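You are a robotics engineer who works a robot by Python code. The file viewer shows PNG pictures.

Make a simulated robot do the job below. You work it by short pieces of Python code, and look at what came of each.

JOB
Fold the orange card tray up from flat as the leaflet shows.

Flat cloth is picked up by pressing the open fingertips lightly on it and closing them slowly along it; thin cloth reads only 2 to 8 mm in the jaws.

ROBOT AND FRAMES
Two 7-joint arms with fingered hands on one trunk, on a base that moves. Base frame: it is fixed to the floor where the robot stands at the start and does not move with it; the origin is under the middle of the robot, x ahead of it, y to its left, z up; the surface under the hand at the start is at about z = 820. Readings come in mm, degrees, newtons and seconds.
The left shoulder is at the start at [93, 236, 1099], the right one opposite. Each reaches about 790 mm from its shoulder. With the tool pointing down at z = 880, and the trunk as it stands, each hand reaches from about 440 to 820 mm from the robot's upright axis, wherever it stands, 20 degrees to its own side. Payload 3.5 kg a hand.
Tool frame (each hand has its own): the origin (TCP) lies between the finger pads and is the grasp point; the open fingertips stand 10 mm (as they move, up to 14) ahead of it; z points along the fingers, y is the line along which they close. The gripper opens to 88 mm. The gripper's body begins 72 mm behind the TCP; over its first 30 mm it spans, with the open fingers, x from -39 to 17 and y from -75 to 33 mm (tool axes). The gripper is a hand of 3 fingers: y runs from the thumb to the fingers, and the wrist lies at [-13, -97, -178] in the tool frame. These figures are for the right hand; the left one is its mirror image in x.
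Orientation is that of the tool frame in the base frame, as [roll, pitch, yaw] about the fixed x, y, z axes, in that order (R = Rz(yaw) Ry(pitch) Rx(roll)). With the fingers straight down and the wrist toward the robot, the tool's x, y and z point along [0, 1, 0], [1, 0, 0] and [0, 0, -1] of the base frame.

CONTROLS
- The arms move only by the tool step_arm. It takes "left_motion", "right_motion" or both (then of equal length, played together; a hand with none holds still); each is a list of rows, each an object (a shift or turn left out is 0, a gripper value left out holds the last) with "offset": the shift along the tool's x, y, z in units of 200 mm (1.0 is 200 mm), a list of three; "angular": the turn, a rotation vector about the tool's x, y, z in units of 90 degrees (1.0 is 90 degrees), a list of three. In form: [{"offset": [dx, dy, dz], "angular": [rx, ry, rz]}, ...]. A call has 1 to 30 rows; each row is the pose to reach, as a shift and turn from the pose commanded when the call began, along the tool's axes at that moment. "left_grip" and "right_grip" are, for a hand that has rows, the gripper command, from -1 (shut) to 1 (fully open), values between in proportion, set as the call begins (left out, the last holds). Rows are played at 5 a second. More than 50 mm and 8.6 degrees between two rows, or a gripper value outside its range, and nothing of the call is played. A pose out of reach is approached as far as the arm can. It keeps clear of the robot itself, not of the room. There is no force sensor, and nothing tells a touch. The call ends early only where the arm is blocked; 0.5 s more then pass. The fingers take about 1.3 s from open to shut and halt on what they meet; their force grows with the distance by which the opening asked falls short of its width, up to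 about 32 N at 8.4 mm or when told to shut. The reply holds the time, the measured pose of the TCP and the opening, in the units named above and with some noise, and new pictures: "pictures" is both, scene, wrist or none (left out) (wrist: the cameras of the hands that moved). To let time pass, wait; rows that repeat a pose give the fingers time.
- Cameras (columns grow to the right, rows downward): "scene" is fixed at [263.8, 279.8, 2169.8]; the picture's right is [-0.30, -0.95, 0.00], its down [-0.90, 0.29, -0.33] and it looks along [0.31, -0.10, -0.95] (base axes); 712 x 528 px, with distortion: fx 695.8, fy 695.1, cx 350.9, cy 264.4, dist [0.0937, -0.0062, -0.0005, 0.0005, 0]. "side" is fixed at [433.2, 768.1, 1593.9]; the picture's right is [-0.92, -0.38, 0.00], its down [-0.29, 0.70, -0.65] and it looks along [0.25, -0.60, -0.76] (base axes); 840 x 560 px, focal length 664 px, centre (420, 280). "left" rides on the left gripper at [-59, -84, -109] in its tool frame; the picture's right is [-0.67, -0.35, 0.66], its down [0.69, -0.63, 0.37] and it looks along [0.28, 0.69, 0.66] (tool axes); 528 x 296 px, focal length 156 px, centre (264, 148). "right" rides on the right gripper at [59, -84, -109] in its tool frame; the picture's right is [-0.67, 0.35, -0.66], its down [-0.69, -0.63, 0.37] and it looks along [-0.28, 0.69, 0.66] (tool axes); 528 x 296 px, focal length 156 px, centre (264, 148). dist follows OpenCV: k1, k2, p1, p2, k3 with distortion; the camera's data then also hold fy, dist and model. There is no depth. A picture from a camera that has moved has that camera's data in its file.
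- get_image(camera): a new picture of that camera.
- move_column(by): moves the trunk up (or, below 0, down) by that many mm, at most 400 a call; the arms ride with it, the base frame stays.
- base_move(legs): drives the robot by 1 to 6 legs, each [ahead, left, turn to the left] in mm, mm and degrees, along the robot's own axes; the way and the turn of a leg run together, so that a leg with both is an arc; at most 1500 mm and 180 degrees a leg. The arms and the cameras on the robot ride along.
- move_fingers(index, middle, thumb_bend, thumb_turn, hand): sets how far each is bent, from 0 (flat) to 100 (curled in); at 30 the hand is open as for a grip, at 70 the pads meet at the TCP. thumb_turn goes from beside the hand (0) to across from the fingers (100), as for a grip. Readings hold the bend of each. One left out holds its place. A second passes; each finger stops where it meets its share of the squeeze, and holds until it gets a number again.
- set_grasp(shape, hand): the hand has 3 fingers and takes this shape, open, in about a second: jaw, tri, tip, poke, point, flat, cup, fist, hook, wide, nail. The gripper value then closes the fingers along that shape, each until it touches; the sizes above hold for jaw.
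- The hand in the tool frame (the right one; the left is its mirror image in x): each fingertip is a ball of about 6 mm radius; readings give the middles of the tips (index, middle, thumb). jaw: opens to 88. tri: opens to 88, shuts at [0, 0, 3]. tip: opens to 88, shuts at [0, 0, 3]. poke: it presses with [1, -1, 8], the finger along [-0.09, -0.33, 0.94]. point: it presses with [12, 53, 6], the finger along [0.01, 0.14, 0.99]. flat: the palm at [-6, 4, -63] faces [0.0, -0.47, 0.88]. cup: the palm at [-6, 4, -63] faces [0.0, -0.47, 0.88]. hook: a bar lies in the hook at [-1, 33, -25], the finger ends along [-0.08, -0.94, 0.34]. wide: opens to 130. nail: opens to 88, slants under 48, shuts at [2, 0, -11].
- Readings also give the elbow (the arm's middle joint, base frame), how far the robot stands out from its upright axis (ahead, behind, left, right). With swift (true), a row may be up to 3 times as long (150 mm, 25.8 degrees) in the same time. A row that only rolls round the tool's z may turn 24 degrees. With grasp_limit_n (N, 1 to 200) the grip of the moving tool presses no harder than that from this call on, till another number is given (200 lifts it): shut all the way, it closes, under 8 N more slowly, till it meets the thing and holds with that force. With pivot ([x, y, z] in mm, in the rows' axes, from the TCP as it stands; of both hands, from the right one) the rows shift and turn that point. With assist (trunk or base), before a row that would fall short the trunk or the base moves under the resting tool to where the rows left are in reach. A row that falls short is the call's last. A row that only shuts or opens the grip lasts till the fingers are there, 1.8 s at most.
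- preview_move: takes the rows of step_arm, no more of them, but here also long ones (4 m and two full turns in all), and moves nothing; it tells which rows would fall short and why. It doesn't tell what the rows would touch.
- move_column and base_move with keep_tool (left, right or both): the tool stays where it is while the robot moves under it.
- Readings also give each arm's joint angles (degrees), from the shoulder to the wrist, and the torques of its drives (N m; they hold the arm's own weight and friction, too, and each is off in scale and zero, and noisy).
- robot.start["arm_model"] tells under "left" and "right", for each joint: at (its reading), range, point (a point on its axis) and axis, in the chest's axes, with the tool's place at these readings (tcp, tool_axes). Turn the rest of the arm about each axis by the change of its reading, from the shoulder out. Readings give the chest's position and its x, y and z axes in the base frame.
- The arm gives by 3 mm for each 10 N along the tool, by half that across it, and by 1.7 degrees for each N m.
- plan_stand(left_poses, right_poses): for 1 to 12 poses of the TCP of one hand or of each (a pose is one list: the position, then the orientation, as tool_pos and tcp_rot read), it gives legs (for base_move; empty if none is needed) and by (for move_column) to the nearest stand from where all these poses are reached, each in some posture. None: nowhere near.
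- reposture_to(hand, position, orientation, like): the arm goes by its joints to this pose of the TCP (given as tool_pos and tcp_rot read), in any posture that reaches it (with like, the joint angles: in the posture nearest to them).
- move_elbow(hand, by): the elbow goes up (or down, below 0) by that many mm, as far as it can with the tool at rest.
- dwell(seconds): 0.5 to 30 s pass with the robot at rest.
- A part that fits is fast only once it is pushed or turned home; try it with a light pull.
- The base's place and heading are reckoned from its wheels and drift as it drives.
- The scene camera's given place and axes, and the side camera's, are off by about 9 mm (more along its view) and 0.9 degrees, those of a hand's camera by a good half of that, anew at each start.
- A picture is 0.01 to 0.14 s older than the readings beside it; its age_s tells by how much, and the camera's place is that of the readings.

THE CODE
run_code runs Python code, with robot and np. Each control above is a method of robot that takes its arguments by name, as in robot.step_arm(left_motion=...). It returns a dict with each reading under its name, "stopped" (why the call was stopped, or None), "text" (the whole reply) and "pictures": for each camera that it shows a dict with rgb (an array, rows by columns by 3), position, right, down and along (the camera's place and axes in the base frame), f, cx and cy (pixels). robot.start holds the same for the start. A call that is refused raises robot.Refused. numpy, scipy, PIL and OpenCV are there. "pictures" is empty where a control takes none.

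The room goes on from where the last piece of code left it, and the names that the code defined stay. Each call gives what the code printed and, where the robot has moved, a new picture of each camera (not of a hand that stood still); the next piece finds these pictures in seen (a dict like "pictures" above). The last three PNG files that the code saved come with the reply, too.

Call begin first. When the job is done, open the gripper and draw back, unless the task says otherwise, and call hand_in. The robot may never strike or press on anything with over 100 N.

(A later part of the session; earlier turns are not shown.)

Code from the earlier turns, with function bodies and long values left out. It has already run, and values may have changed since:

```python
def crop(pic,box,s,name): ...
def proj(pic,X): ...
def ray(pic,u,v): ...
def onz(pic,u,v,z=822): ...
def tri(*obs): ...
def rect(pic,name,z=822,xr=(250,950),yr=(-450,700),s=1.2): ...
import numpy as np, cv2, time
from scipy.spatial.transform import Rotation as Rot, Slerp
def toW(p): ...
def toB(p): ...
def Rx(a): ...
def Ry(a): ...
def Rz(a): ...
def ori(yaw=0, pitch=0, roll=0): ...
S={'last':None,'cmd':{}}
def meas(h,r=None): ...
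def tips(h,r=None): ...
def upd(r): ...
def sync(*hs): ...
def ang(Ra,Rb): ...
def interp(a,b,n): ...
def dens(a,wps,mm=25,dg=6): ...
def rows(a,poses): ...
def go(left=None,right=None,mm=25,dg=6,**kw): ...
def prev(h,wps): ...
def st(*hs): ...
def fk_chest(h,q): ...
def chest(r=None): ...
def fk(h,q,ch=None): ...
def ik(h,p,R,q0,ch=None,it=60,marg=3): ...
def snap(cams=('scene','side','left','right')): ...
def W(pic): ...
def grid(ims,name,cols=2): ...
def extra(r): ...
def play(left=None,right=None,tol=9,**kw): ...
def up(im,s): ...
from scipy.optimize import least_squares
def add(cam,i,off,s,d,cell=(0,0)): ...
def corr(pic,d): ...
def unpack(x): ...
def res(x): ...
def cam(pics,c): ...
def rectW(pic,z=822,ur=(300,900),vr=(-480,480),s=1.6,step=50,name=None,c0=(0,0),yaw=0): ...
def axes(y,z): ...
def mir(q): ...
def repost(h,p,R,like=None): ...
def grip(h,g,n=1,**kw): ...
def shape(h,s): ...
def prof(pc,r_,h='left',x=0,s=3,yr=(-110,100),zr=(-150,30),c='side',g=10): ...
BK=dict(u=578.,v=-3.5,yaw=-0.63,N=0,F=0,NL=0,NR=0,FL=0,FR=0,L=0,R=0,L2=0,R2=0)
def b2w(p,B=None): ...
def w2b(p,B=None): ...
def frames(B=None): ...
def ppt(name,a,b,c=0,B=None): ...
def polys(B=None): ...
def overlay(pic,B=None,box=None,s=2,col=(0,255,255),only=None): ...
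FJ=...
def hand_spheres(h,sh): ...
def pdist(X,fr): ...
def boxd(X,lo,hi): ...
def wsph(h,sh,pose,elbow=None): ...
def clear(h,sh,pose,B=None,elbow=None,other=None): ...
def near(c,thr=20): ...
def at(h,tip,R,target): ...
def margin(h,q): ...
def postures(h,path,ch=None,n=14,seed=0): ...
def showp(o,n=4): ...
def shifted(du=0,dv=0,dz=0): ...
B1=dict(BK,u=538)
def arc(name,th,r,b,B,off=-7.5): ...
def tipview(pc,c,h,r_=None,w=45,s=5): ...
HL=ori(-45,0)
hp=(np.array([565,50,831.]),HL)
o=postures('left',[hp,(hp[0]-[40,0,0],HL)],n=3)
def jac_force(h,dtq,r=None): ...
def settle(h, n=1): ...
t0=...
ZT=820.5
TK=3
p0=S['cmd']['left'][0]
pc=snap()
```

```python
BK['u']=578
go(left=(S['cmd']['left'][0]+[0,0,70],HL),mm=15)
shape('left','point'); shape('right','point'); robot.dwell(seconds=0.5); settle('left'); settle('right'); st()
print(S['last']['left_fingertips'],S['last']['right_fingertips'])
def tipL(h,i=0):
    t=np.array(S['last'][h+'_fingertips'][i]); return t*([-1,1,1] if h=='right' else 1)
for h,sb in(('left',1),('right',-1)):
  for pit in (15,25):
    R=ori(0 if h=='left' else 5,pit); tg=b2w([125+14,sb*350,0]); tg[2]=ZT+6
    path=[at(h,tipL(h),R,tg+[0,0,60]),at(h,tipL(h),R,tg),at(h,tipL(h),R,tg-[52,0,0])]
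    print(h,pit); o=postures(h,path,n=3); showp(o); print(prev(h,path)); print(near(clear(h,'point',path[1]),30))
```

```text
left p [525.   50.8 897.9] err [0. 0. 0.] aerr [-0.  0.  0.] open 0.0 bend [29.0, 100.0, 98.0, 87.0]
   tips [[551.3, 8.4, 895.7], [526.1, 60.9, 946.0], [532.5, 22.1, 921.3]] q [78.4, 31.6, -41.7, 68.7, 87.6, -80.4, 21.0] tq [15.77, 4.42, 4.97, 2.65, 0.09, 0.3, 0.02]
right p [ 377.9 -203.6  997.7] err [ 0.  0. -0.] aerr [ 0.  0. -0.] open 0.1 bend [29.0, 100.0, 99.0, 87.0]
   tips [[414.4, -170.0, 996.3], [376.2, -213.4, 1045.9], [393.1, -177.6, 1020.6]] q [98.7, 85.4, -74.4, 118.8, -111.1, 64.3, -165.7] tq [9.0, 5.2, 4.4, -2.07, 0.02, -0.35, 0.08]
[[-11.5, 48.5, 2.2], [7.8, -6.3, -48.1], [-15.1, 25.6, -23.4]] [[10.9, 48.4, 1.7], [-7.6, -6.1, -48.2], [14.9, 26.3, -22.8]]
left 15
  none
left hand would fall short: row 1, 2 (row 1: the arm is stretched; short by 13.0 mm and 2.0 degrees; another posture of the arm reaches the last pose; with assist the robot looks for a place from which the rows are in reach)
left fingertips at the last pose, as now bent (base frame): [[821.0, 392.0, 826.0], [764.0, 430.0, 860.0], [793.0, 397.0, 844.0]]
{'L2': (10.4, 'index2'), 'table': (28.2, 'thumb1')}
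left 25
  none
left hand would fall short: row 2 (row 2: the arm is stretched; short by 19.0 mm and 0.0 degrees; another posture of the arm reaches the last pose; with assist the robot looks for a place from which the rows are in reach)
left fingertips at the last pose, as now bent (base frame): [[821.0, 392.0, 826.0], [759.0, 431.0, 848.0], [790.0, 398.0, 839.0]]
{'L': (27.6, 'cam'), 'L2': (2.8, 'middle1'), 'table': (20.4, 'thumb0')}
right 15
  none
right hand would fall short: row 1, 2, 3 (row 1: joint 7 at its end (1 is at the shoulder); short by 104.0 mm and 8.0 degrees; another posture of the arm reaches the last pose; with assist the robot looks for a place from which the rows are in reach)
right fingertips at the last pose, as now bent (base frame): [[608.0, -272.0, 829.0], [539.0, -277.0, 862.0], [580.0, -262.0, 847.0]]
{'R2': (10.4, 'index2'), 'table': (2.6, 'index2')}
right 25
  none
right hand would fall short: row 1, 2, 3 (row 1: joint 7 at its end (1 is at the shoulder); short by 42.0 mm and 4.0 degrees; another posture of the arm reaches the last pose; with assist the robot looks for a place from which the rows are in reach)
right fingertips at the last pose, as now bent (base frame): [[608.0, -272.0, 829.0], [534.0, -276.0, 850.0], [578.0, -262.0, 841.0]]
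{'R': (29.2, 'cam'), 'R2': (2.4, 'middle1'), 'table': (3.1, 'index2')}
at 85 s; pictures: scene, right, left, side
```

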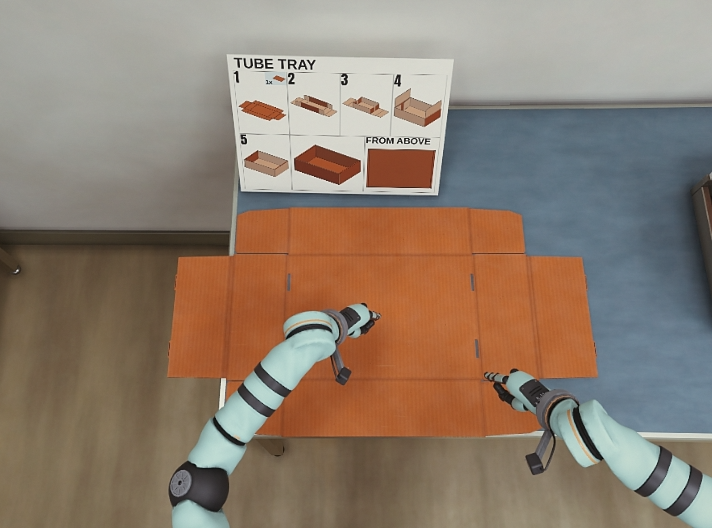

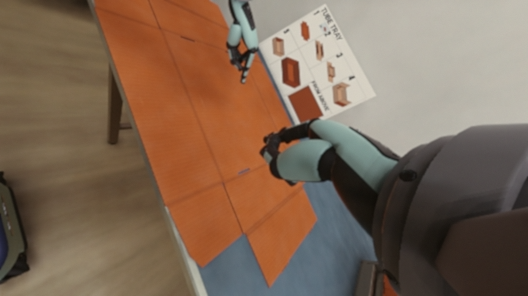

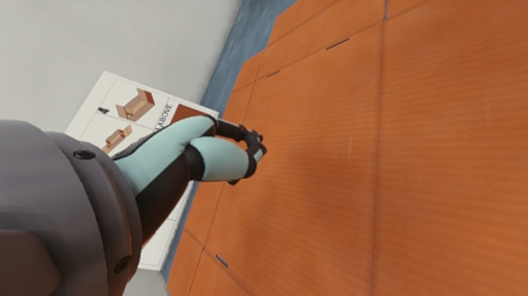

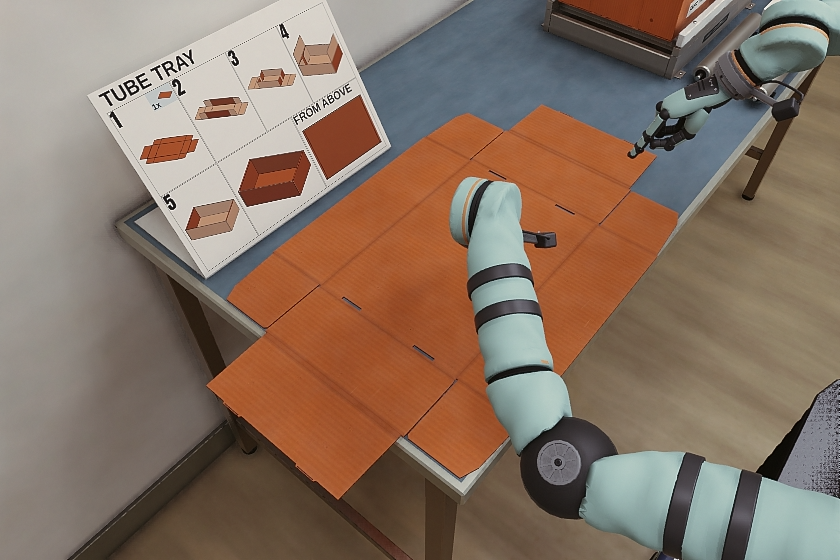

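```python
go(left=(np.array([450,250,1000]),ori(-20,10)),mm=35)
r=upd(robot.base_move(legs=[[140,0,0]])); sync(); print(chest()[0], r['robot x, y, heading'])
q,e,pts=ik('right',np.array([580,-280,1030.]),ori(15,10),[70,75,-35,100,75,-70,40]); print(q.round(),e,pts[3])
repost('right',(580,-280,1030),ori(15,10),like=q); st()
for h,sb in(('left',1),('right',-1)):
  for pit in (5,):
    R=ori(0,pit); tg=b2w([125+14,sb*350,0]); tg[2]=ZT+6
    path=[at(h,tipL(h),R,tg+[0,0,60]),at(h,tipL(h),R,tg),at(h,tipL(h),R,tg-[52,0,0])]
    print(h,pit); print(prev(h,path)); print(near(clear(h,'point',path[1]),30))
```

```text
[  37.09811532    1.67028132 1093.4       ] [83.4, 265.2, -17.5]
[ 67.  81. -34. 108.  94. -77.  53.] 0.010040852050988008 [ 246.05994255 -496.77869884 1106.31514698]
left p [590.3 250.4 999.5] err [ 1.   0.3 -1.6] aerr [ 0.   0.  -0.1] open 0.0 bend [29.0, 100.0, 98.0, 87.0]
   tips [[631.6, 223.1, 1005.8], [579.4, 262.9, 1045.7], [605.0, 229.0, 1027.0]] q [60.9, 70.1, -27.3, 108.1, 89.7, -81.0, 50.3] tq [10.97, 7.83, 6.23, 0.93, -0.06, 0.25, 0.05]
right p [ 579.6 -280.  1029.6] err [0. 0. 0.] aerr [0. 0. 0.] open 0.1 bend [29.0, 100.0, 99.0, 87.0]
   tips [[623.0, -257.0, 1036.3], [567.7, -291.2, 1076.0], [596.9, -259.9, 1056.6]] q [67.1, 81.7, -34.9, 109.2, 94.4, -75.5, 53.1] tq [9.28, 11.41, 4.22, -1.24, -0.09, 0.15, 0.09]
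left 5
every row is in reach
left fingertips at the last pose, as now bent (base frame): [[823.0, 392.0, 826.0], [772.0, 428.0, 871.0], [798.0, 395.0, 849.0]]
{'L2': (10.7, 'index2')}
right 5
every row is in reach
right fingertips at the last pose, as now bent (base frame): [[606.0, -275.0, 827.0], [544.0, -275.0, 872.0], [584.0, -263.0, 850.0]]
{'R2': (10.6, 'index2'), 'table': (2.0, 'index2')}
at 93 s; pictures: scene, right, left, side
```

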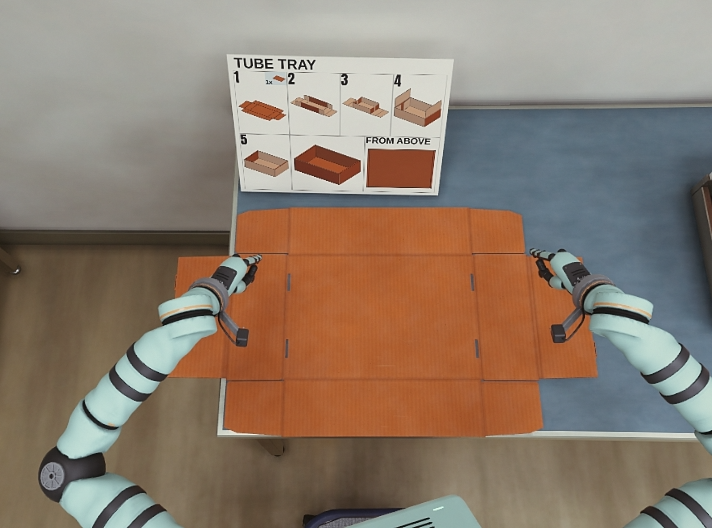

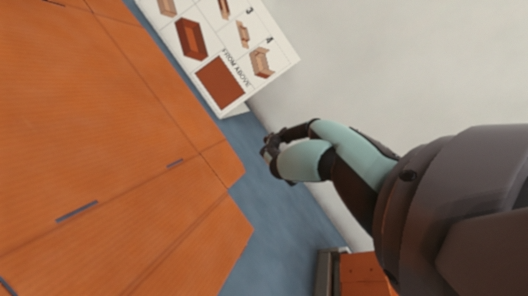

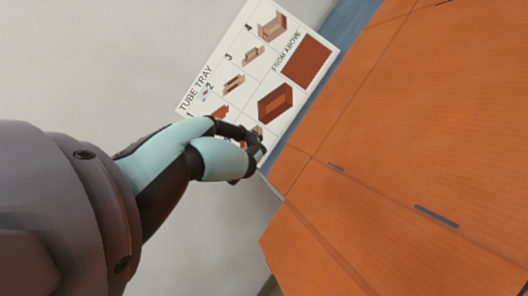

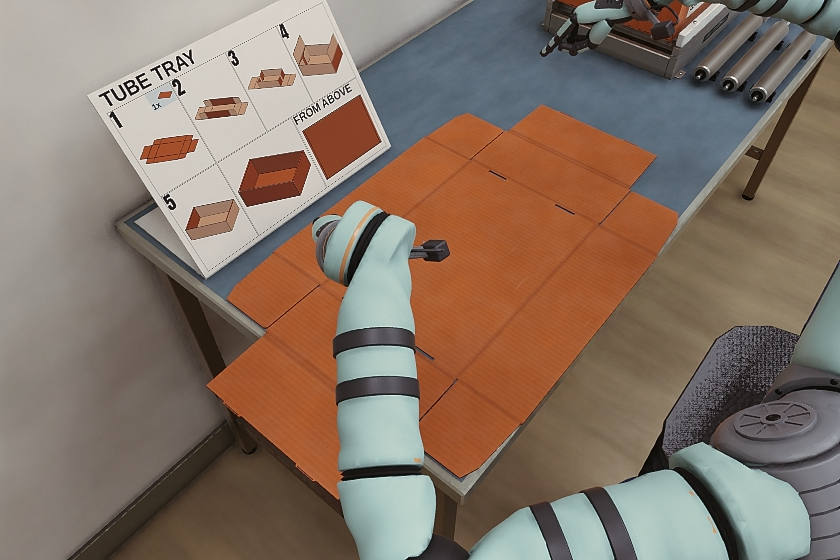

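```python
R=ori(0,5); TG={}
for h,sb in(('left',1),('right',-1)):
    tg=b2w([125+16,sb*350,0]); tg[2]=ZT+6; TG[h]=tg
f=lambda h,d: at(h,tipL(h),R,TG[h]+d)
if go(left=f('left',[0,0,60]),right=f('right',[0,0,60]),mm=30):
    go(left=f('left',[0,0,15]),right=f('right',[0,0,15]),mm=12)
    settle('left');settle('right')
    go(left=f('left',[0,0,6]),right=f('right',[0,0,6]),mm=6); st()
    t0={h:np.array(S['last'][h+'_joint torques']) for h in('left','right')}
    for dz in (3,1,0,-1,-2.5):
        go(right=f('right',[0,0,dz])); r=S['last']
        print(dz,(meas('right')[0]-S['cmd']['right'][0]).round(1),tips('right')[0].round(1),jac_force('right',np.array(r['right_joint torques'])-t0['right']).round(1))
pc=snap()
grid([tipview(pc,'side','right',w=55,s=4),tipview(pc,'scene','right',w=44),tipview(pc,'scene','left',w=44)],'a.png',3)
```

```text
left p [673.2 356.  828.8] err [-1.1 -0.4 -1.7] aerr [-0.4 -0.   0. ] open 0.0 bend [29.0, 100.0, 98.0, 87.0]
   tips [[721.8, 344.5, 830.9], [662.8, 364.1, 876.1], [696.7, 341.1, 854.4]] q [54.2, 57.2, -33.1, 77.2, 67.9, -65.1, 43.8] tq [12.9, 8.05, 5.46, 2.05, -0.08, 0.27, -0.01]
right p [ 668.4 -366.8  829.3] err [ 1.6 -0.9 -0.7] aerr [-0.1 -0.2 -0.4] open 0.1 bend [29.0, 100.0, 99.0, 87.0]
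   tips [[716.8, -356.2, 832.0], [657.9, -374.3, 876.8], [692.6, -352.0, 854.4]] q [56.7, 63.3, -42.3, 78.5, 70.5, -58.6, 45.7] tq [10.93, 12.68, 4.16, 0.52, -0.04, 0.21, 0.1]
3 [-0.4 -1.5 -1.3] [ 714.8 -356.9  828.4] [ 0.8 -0.4 -0.4]
1 [ 0.5 -0.5 -2.5] [ 715.7 -355.8  825.2] [0.2 0.4 0.2]
0 [ 0.1 -0.2 -0.9] [ 716.7 -355.6  825.2] [-4.3 -0.4  2. ]
-1 [ 0.8  0.  -1.5] [ 716.  -355.4  824.3] [ 1.  -0.5 -1.6]
-2.5 [-0.3 -0.5 -1.5] [ 718.  -355.1  825.2] [-0.3  0.   0.2]
at 103 s; pictures: scene, right, left, side, a.png
```

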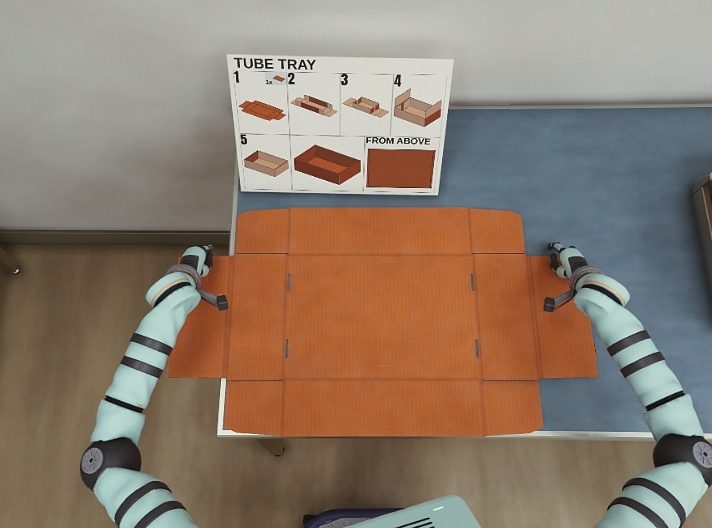

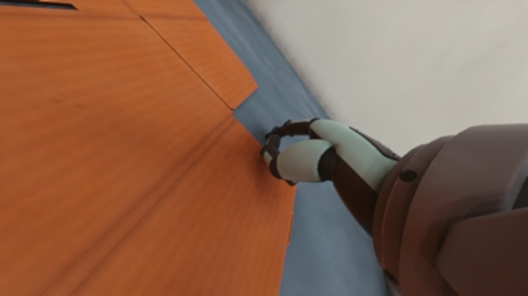

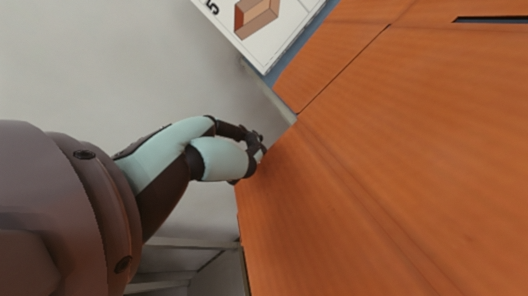

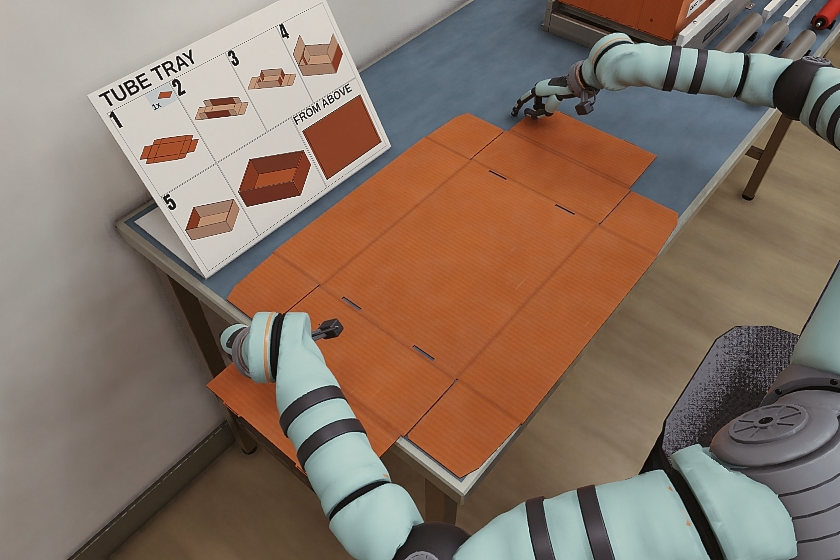

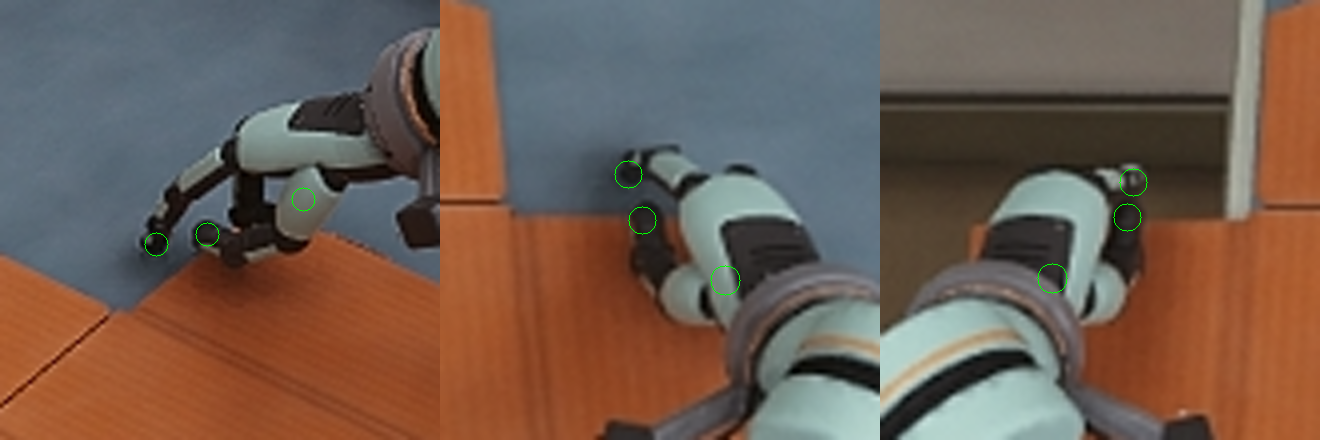

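```python
print(S['last']['right_fingertips'],S['last']['left_fingertips'])
TP={'left':np.array([-11.5,48.5,2.2]),'right':np.array([-10.9,48.4,1.7])}
f=lambda h,d: at(h,TP[h],R,TG[h]+d)
go(left=f('left',[0,0,-2]),right=f('right',[0,0,0]),mm=5); st()
go(left=f('left',[-25,0,-2]),right=f('right',[-25,0,0]),mm=3); st()
print(S['last']['right_fingertips'],S['last']['left_fingertips'])
pc=snap()
grid([overlay(cam(pc,'scene'),box=(140,180,620,480),s=2.5)],'a.png',1)
```

```text
[[11.7, 53.0, 0.3], [-7.6, -6.1, -48.2], [14.9, 26.3, -22.8]] [[-11.5, 48.5, 2.2], [7.8, -6.3, -48.1], [-15.1, 25.6, -23.4]]
left p [672.7 357.8 821.7] err [-1.7  1.4 -0.8] aerr [-0.4 -0.   0. ] open 0.0 bend [29.0, 100.0, 98.0, 87.0]
   tips [[721.2, 346.3, 823.8], [662.2, 366.0, 869.0], [696.1, 342.9, 847.3]] q [53.7, 56.6, -33.3, 76.4, 67.1, -63.9, 43.0] tq [12.14, 8.65, 5.6, 2.67, -0.08, 0.3, 0.06]
right p [ 667.9 -366.7  822.3] err [ 1.2 -0.8 -1.7] aerr [-0.1 -0.2 -0.4] open 80.5 bend [29.0, 100.0, 99.0, 87.0]
   tips [[719.9, -355.1, 827.4], [657.4, -374.2, 869.8], [692.2, -352.0, 847.4]] q [56.2, 62.8, -42.3, 78.0, 69.8, -57.8, 45.4] tq [10.3, 13.58, 4.35, 0.95, -0.01, 0.18, 0.17]
left p [649.2 356.2 822. ] err [-0.2 -0.2 -0.5] aerr [-0.4 -0.1  0. ] open 0.0 bend [28.0, 100.0, 98.0, 87.0]
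   tips [[701.9, 344.8, 826.5], [638.6, 364.4, 869.3], [672.6, 341.3, 847.7]] q [49.4, 59.9, -32.2, 84.1, 66.3, -65.0, 47.7] tq [10.88, 8.85, 5.32, 2.25, -0.01, 0.11, 0.02]
right p [ 642.3 -367.4  823. ] err [ 0.5 -1.5 -1. ] aerr [-0.1 -0.3 -0.4] open 80.5 bend [29.0, 100.0, 99.0, 87.0]
   tips [[695.1, -355.6, 827.7], [631.7, -374.9, 870.4], [666.5, -352.7, 848.1]] q [52.2, 66.7, -41.4, 85.7, 68.3, -58.2, 50.2] tq [10.3, 12.11, 4.32, -0.25, 0.06, 0.07, 0.05]
[[12.2, 53.0, 0.2], [-7.6, -6.1, -48.2], [14.9, 26.3, -22.8]] [[-11.5, 52.9, 0.3], [7.8, -6.3, -48.1], [-15.1, 25.6, -23.4]]
at 106 s; pictures: scene, right, left, side, a.png
```

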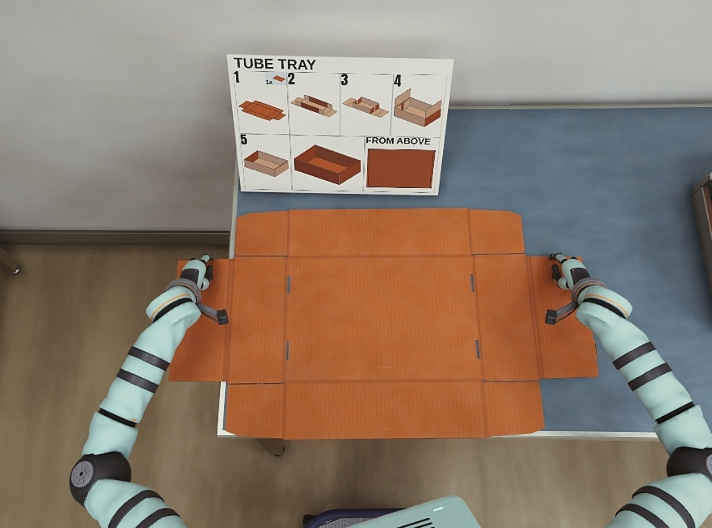

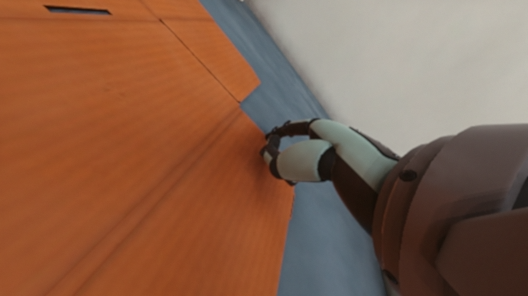

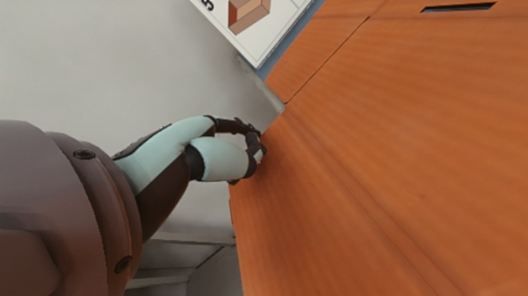

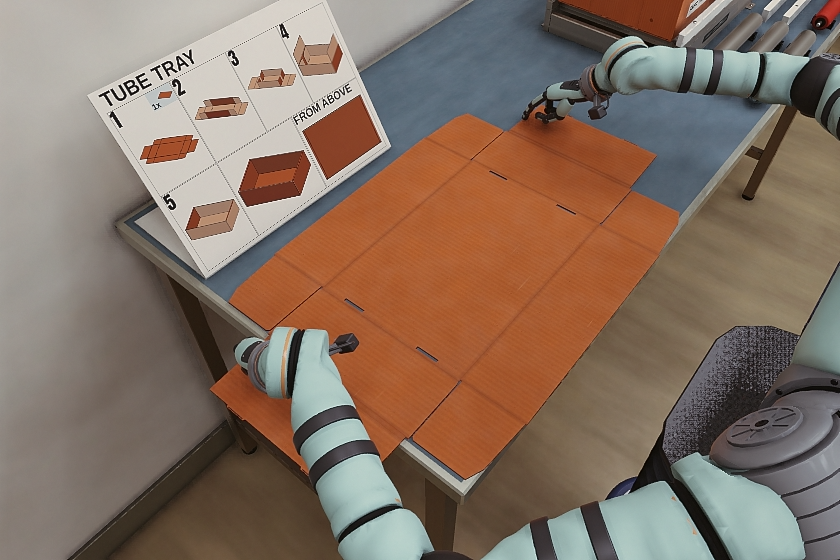

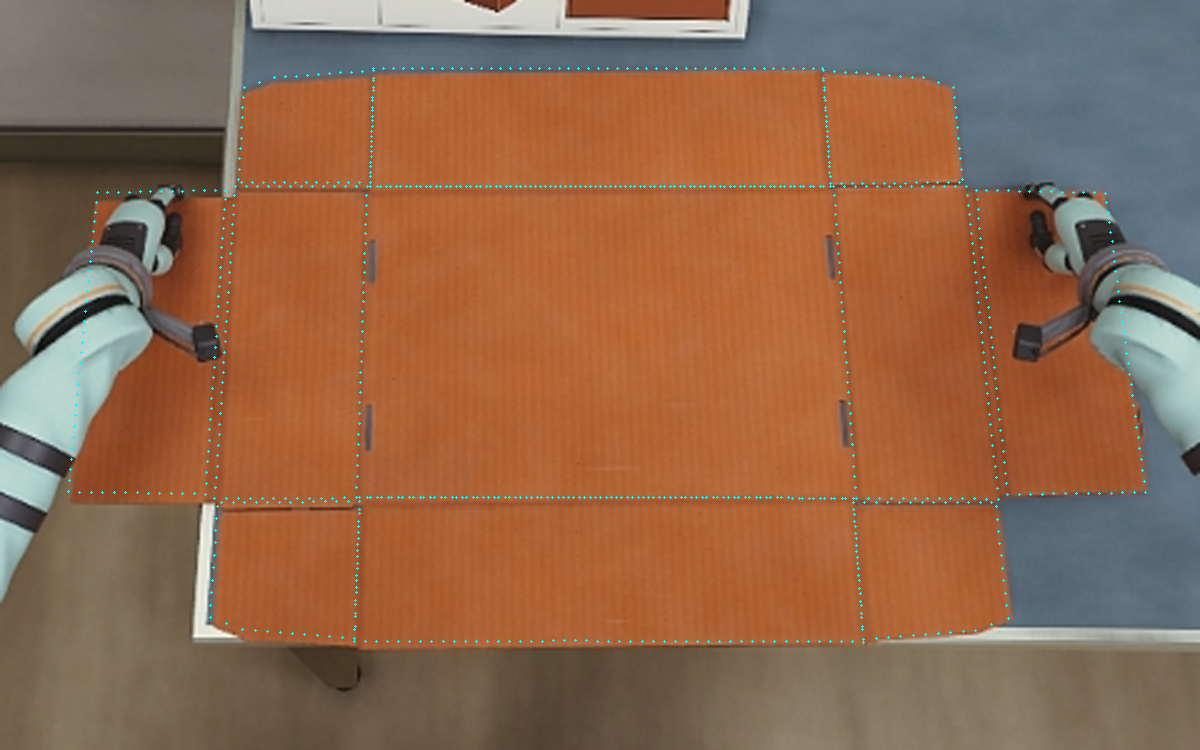

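```python
ZT=819.2;TK=2.8;ZC=ZT+TK/2
TP={'left':np.array([-11.5,52.9,0.3]),'right':np.array([-12,53,0.2])}
Z0={'left':823.5,'right':825.5}
def f(h,u,dz=0): return at(h,TP[h],R,[u,TG[h][1],Z0[h]+dz])
go(right=[f('right',697,10),f('right',716,10),f('right',716,3),f('right',716,0)],mm=6)
go(right=f('right',703,0),left=f('left',703),mm=3); st()
go(right=f('right',685,0),left=f('left',688),mm=2); st()
pc=snap()
grid([overlay(cam(pc,'scene'),box=(140,180,620,480),s=2.5)],'a.png',1)
```

```text
left p [650.9 356.8 817.1] err [ 0.6  0.3 -2.1] aerr [-0.4 -0.1  0. ] open 80.4 bend [30.0, 100.0, 98.0, 87.0]
   tips [[703.0, 345.6, 821.7], [640.3, 364.9, 864.4], [674.3, 341.8, 842.8]] q [49.4, 59.6, -32.3, 83.5, 66.0, -64.4, 47.2] tq [11.42, 8.75, 5.44, 2.19, 0.0, 0.1, 0.01]
right p [ 649.1 -368.2  820.2] err [-1.1 -1.2 -0.9] aerr [-0.1 -0.3 -0.4] open 80.5 bend [28.0, 100.0, 99.0, 87.0]
   tips [[701.3, -358.1, 826.2], [638.5, -375.7, 867.6], [673.3, -353.5, 845.3]] q [53.0, 65.3, -41.5, 83.2, 68.4, -57.8, 48.6] tq [10.37, 13.47, 4.03, 0.37, 0.08, 0.04, 0.06]
left p [636.1 356.9 819.5] err [0.8 0.5 0.3] aerr [-0.4 -0.1  0. ] open 0.0 bend [29.0, 100.0, 98.0, 87.0]
   tips [[689.5, 344.6, 824.6], [625.5, 365.1, 866.8], [659.5, 342.0, 845.2]] q [47.0, 61.6, -31.7, 87.7, 65.8, -65.0, 49.6] tq [10.79, 9.23, 5.72, 2.24, -0.06, 0.17, 0.02]
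right p [ 632.8 -367.5  820.2] err [ 0.6 -0.5 -0.9] aerr [-0.1 -0.3 -0.3] open 80.5 bend [29.0, 100.0, 99.0, 87.0]
   tips [[683.9, -356.8, 824.9], [622.2, -375.0, 867.6], [656.9, -352.7, 845.3]] q [50.4, 67.9, -40.8, 88.1, 67.4, -58.0, 51.5] tq [9.7, 12.99, 4.19, -0.18, -0.09, 0.06, 0.08]
at 113 s; pictures: scene, right, left, side, a.png
```

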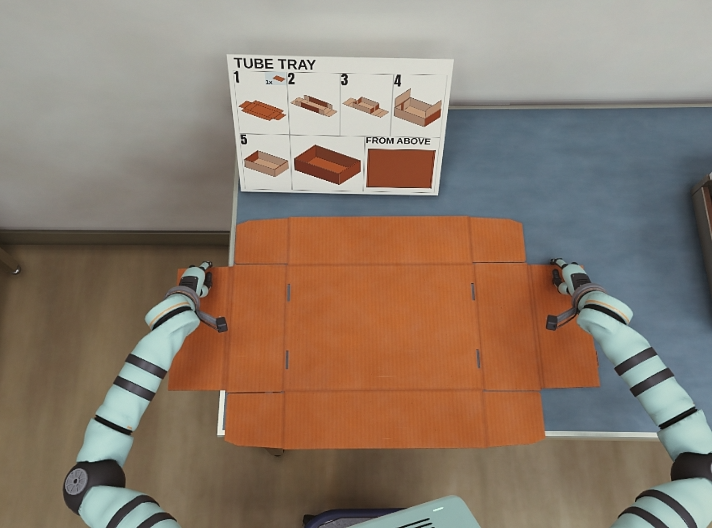

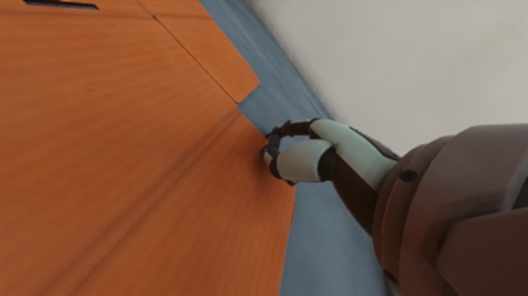

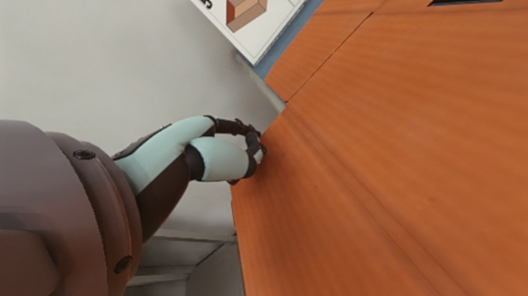

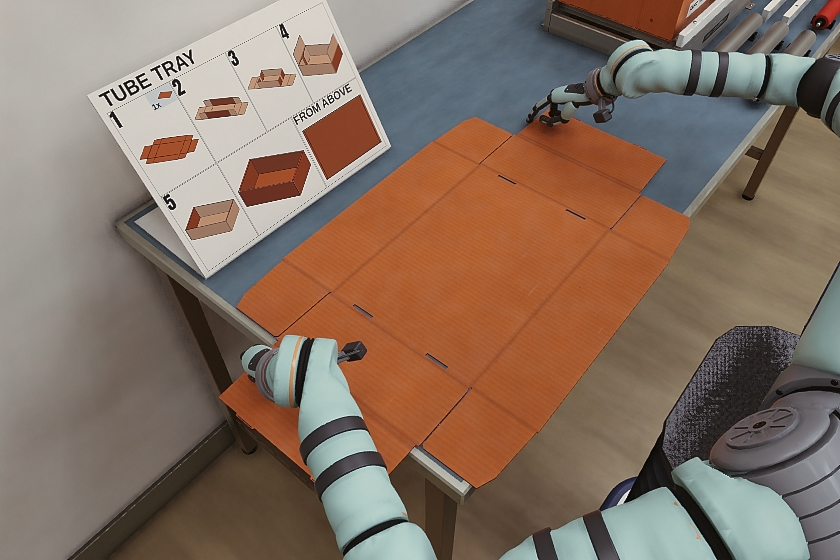

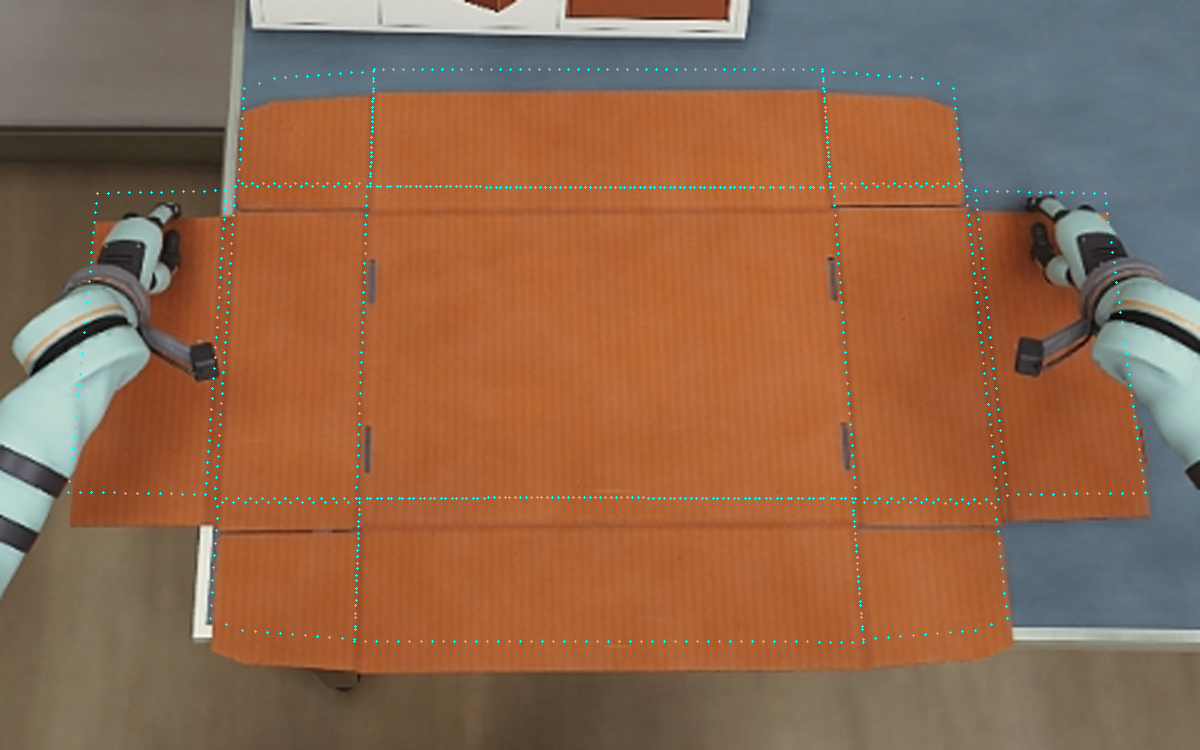

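```python
go(right=f('right',653,0),left=f('left',659),mm=3); st()
go(right=[f('right',660,3),f('right',665,60)],left=[f('left',666,3),f('left',671,60)],mm=12)
pc=snap()
def findslots(pic,B,rad=9):
    rgb=pic['rgb'].astype(float); out=[]
    for a in(-68.5,68.5):
        for b in(-187.5,187.5):
            q=proj(pic,b2w([a,b,1],B)); x,y=np.round(q).astype(int); w=int(rad+22*pic['f']/np.linalg.norm(b2w([a,b,0],B)-pic['position']))
            if x<w or y<w or x+w>=rgb.shape[1] or y+w>=rgb.shape[0]: continue
            pa=rgb[y-w:y+w+1,x-w:x+w+1]; sc_=pa[...,0]-pa[...,2]; med=np.median(sc_)
            m=np.clip((med*0.6-sc_)/(med*0.6),0,1)
            n,lb,stt,cen=cv2.connectedComponentsWithStats((m>0.05).astype(np.uint8))
            best=None
            for i in range(1,n):
                x0,y0,ww,hh,ar=stt[i]
                if x0==0 or y0==0 or x0+ww>=2*w+1 or y0+hh>=2*w+1 or ar<12: continue
                if best is None or ar>stt[best][4]: best=i
            if best is None: continue
            mm_=m*(lb==best); yy,xx=np.mgrid[:2*w+1,:2*w+1]; u=(mm_*xx).sum()/mm_.sum()+x-w; v=(mm_*yy).sum()/mm_.sum()+y-w
            out.append(((a,b),onz(pic,u,v,ZT+TK)[:2]))
    return out
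def fitbase(pc,cs=('scene','side'),apply=True,B=None):
    B=dict(B or BK); O=[o for c in cs for o in findslots(cam(pc,c),B)]
    if len(O)<2: print('too few slots',O); return
    g=lambda x: np.concatenate([b2w([a,b,0],dict(B,u=x[0],v=x[1],yaw=x[2]))[:2]-w for (a,b),w in O])
    s=least_squares(g,[B['u'],B['v'],B['yaw']],loss='soft_l1'); print('base',s.x.round(2),'n',len(O),'res',np.abs(g(s.x)).reshape(-1,2).max(1).round(1))
    if apply: BK.update(u=s.x[0],v=s.x[1],yaw=s.x[2])
BK.update(u=526,yaw=-0.3); fitbase(pc)
grid([overlay(cam(pc,'scene'),box=(140,180,620,480),s=2.5)],'a.png',1)
```

```text
left p [606.1 357.6 816.7] err [-0.2  1.2 -2.5] aerr [-0.4 -0.1  0. ] open 80.8 bend [29.0, 100.0, 98.0, 87.0]
   tips [[659.6, 345.2, 821.8], [595.5, 365.7, 864.0], [629.5, 342.7, 842.4]] q [42.0, 65.2, -30.2, 95.4, 64.8, -65.4, 54.1] tq [10.4, 9.55, 6.02, 2.24, -0.04, 0.14, 0.02]
right p [ 599.5 -367.5  819.5] err [-0.6 -0.5 -1.6] aerr [-0.  -0.4 -0.3] open 80.5 bend [30.0, 100.0, 99.0, 87.0]
   tips [[650.7, -356.8, 824.3], [588.9, -375.1, 866.9], [623.7, -352.8, 844.7]] q [45.2, 72.6, -39.2, 96.7, 65.3, -57.9, 57.0] tq [8.15, 12.58, 3.53, 0.05, 0.06, -0.12, 0.07]
base [ 5.2451e+02 -3.3300e+00 -4.7000e-01] n 7 res [0.7 0.8 0.7 2.2 1.8 0.6 1.6]
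at 117 s; pictures: scene, right, left, side, a.png
```

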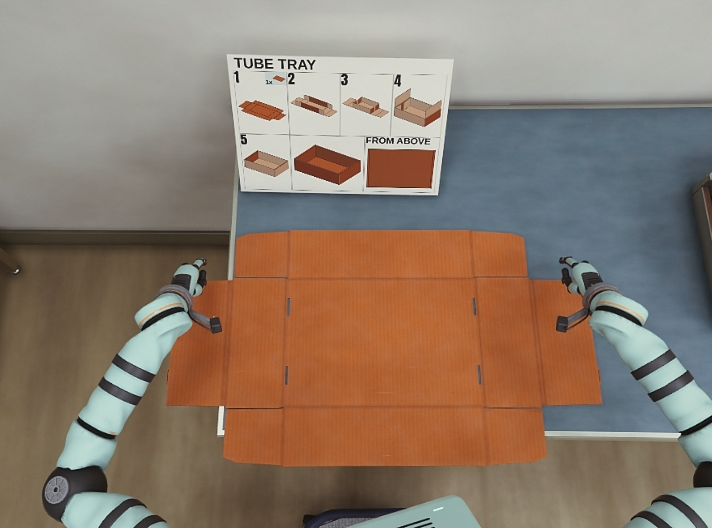

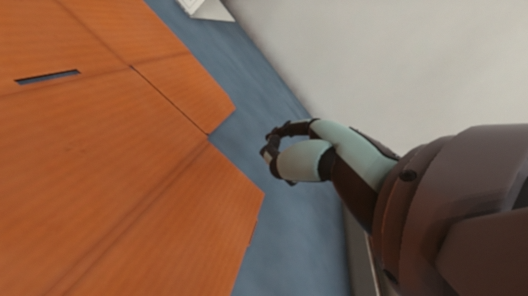

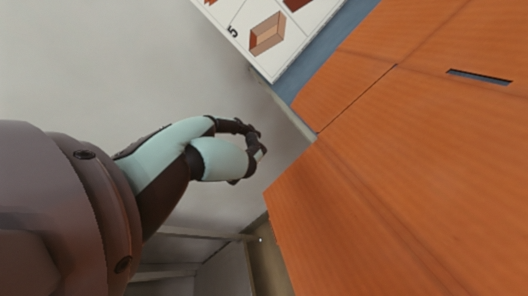

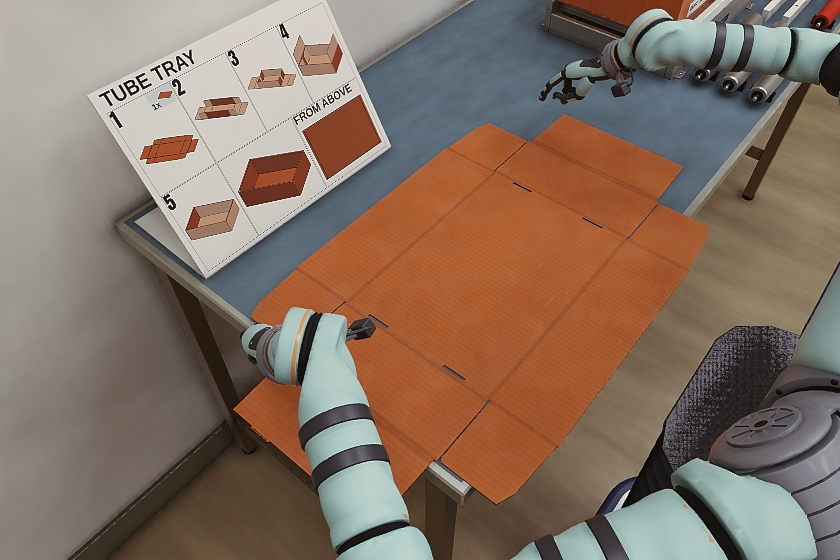

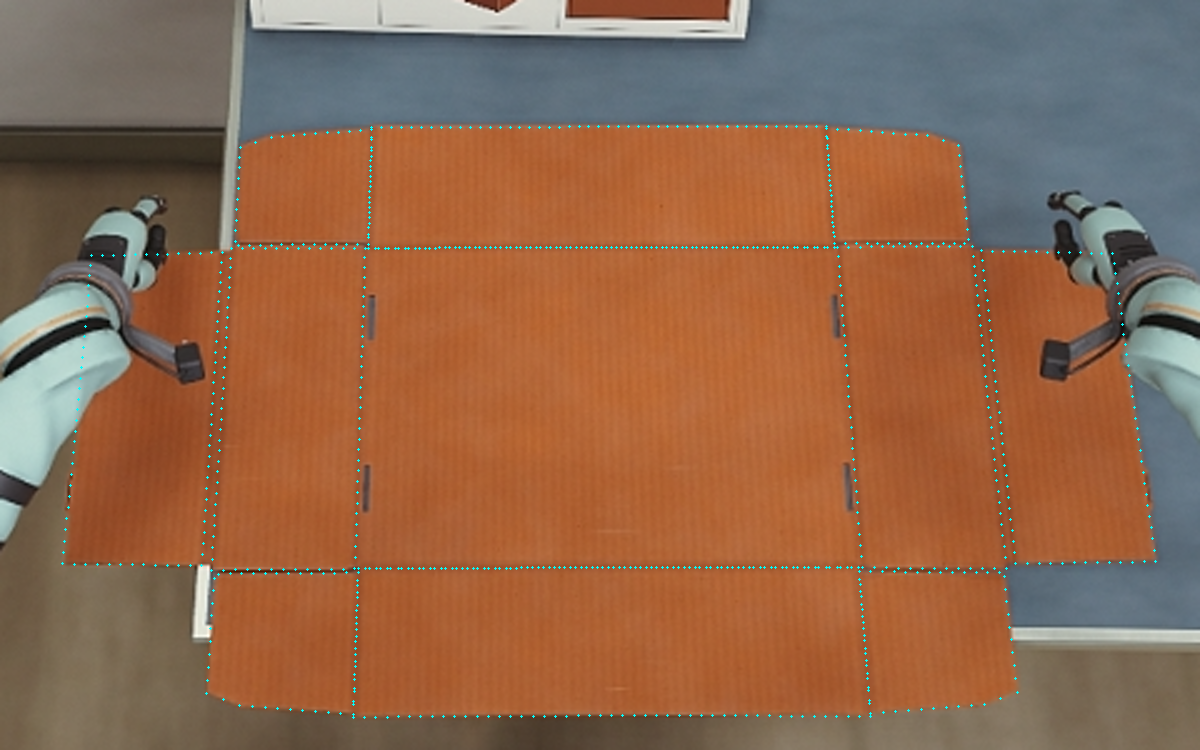

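```python
np.set_printoptions(suppress=True)
go(left=(np.array([560,250,920]),ori(-30,0)),right=(np.array([680,-200,920]),ori(10,0)),mm=30)
shape('left','jaw'); shape('right','nail'); grip('right',-0.2,3); st('right'); print(S['last']['right_fingertips'])
upd(robot.move_fingers(hand='right',thumb_turn=10,thumb_bend=30)); robot.dwell(seconds=0.5); settle('right'); settle('left'); print(S['last']['right_fingertips'],S['last']['right_bend'])
HL=ori(-50,0); hp=(b2w([-15,85,0])+[0,0,9.5+1.4],HL); print(hp[0])
FJ['nail1']=[[(-6,48,-36),(-2,38,-15),tuple(tipL('right'))],FJ['nail'][1],FJ['flat'][2]]
Rn=ori(0,0); tg=b2w([238+14,-80,0]); tg[2]=ZT+7
pn=at('right',tipL('right'),Rn,tg)
print(near(clear('right','nail1',pn,other=wsph('left','jaw',hp)),60))
print(prev('left',[(hp[0]+[0,0,50],HL),hp])); print(prev('right',[(pn[0]+[0,0,50],Rn),pn]))
```

```text
right p [ 680.7 -198.5  917.9] err [ 0.7  1.5 -2.1] aerr [-0.2 -0.3 -0.3] open 35.1 bend [63.0, 93.0, 43.0, 100.0]
   tips [[702.5, -192.8, 928.8], [679.2, -206.6, 958.5], [656.8, -203.1, 929.1]] q [75.6, 50.2, -46.2, 79.7, 79.8, -82.7, 55.8] tq [13.11, 8.65, 4.21, 0.44, -0.06, 0.14, 0.11]
[[1.9, 22.5, -10.8], [-7.9, -2.6, -40.6], [-0.5, -24.3, -11.3]]
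[[1.9, 22.5, -10.8], [-7.9, -2.6, -40.6], [87.9, -30.1, -56.0]] [63.0, 93.0, 35.0, 11.0]
[510.20709164  81.79040876 831.5       ]
{'F': (7.7, 'index2'), 'table': (1.0, 'index2'), 'leaf': (43.5, 'index1')}
every row is in reach
left fingertips at the last pose, as now bent (base frame): [[606.0, 140.0, 828.0], [619.0, 146.0, 827.0], [572.0, 235.0, 829.0]]
every row is in reach
right fingertips at the last pose, as now bent (base frame): [[795.0, -54.0, 826.0], [767.0, -55.0, 856.0], [770.0, 45.0, 872.0]]
at 128 s; pictures: scene, right, left, side
```

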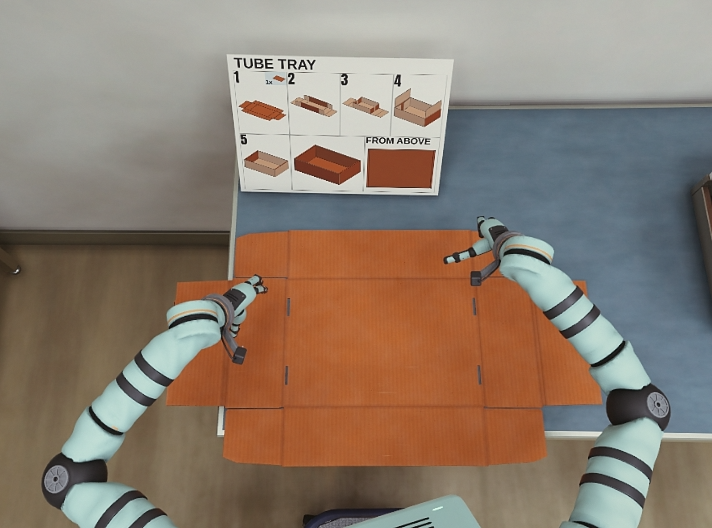

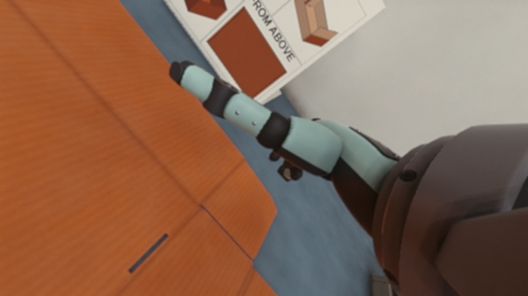

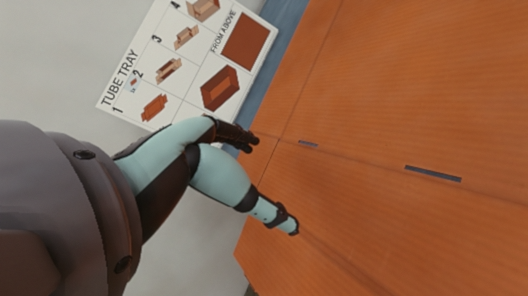

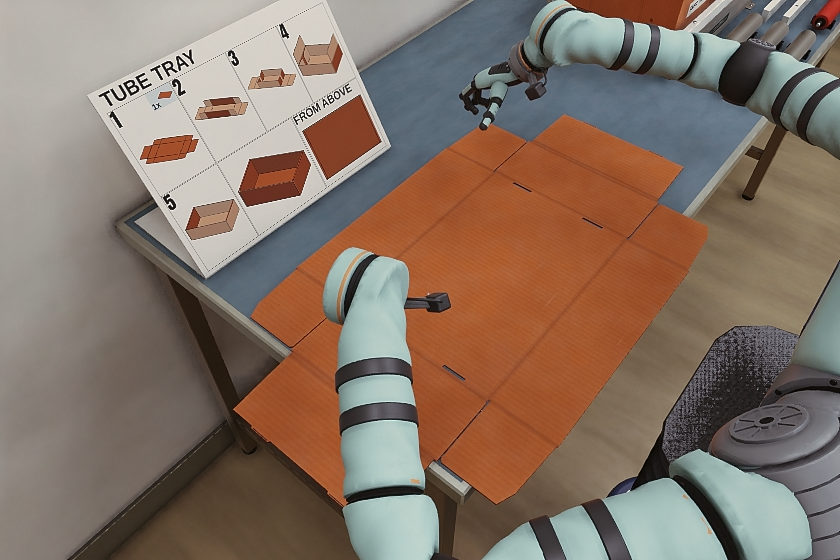

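```python
def tq(h): return np.array(S['last'][h+'_joint torques'])
def rep(h,t0=None,i=0):
    r=S['last']; s=f"{h} err {(meas(h)[0]-S['cmd'][h][0]).round(1)} tip {tips(h)[i].round(1)} ft {r[h+'_fingertips'][i]}"
    if t0 is not None: s+=f" F {jac_force(h,tq(h)-t0).round(1)} dtq {(tq(h)-t0)[3:].round(2)}"
    print(s)
TN=tipL('right')
go(left=[(hp[0]+[0,0,50],HL),(hp[0]+[0,0,12],HL)],right=[(pn[0]+[0,0,50],Rn),(pn[0]+[0,0,12],Rn)],mm=22)
settle('left');settle('right')
go(left=(hp[0]+[0,0,5],HL),right=(pn[0]+[0,0,5],Rn),mm=5); tl=tq('left'); tr=tq('right')
for dz in (1,-2,-5,-8):
    go(left=(hp[0]+[0,0,dz],HL)); rep('left',tl,1)
for dz in (2,0,-1.5,-3):
    go(right=(pn[0]+[0,0,dz],Rn)); rep('right',tr)
```

```text
left err [ 1.4 -0.2 -0.1] tip [550.   48.7 829.7] ft [8.3, 49.9, 2.8] F [-0.4  0.6 -0.2] dtq [-0.05 -0.01 -0.02 -0.04]
left err [2.  0.1 2.4] tip [550.6  48.9 829.4] ft [8.3, 49.9, 2.8] F [ 2.1 -1.8 -5.7] dtq [-1.16  0.07 -0.27 -0.08]
left err [ 2.2 -0.3  5. ] tip [550.7  48.3 829.3] ft [8.3, 49.9, 2.8] F [ 2.4 -2.4 -9.8] dtq [-1.83  0.24 -0.57 -0.08]
left err [2.7 0.3 6.7] tip [551.2  49.  828.5] ft [8.3, 49.9, 2.8] F [  2.2   0.2 -14.6] dtq [-3.08 -0.03 -1.24 -0.11]
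right err [-0.1 -2.  -0. ] tip [775.8 -87.5 828.2] ft [1.9, 22.5, -10.8] F [-1.7 -0.8 -0. ] dtq [ 0.95 -0.02 -0.1   0.01]
right err [-0.9 -1.9 -1. ] tip [775.  -87.4 825.2] ft [1.9, 22.5, -10.8] F [-0.8 -1.5 -0.2] dtq [ 0.43  0.04 -0.12  0.09]
right err [-1.2 -2.  -0. ] tip [774.6 -87.5 824.7] ft [1.9, 22.5, -10.8] F [-1.7 -0.7 -1.6] dtq [ 0.28  0.17 -0.24  0.01]
right err [-0.3 -1.2  2.2] tip [775.9 -87.9 826.4] ft [0.7, 22.9, -11.8] F [-0.9  0.9 -4.6] dtq [-0.18  0.29 -0.24 -0.06]
at 141 s; pictures: scene, right, left, side
```

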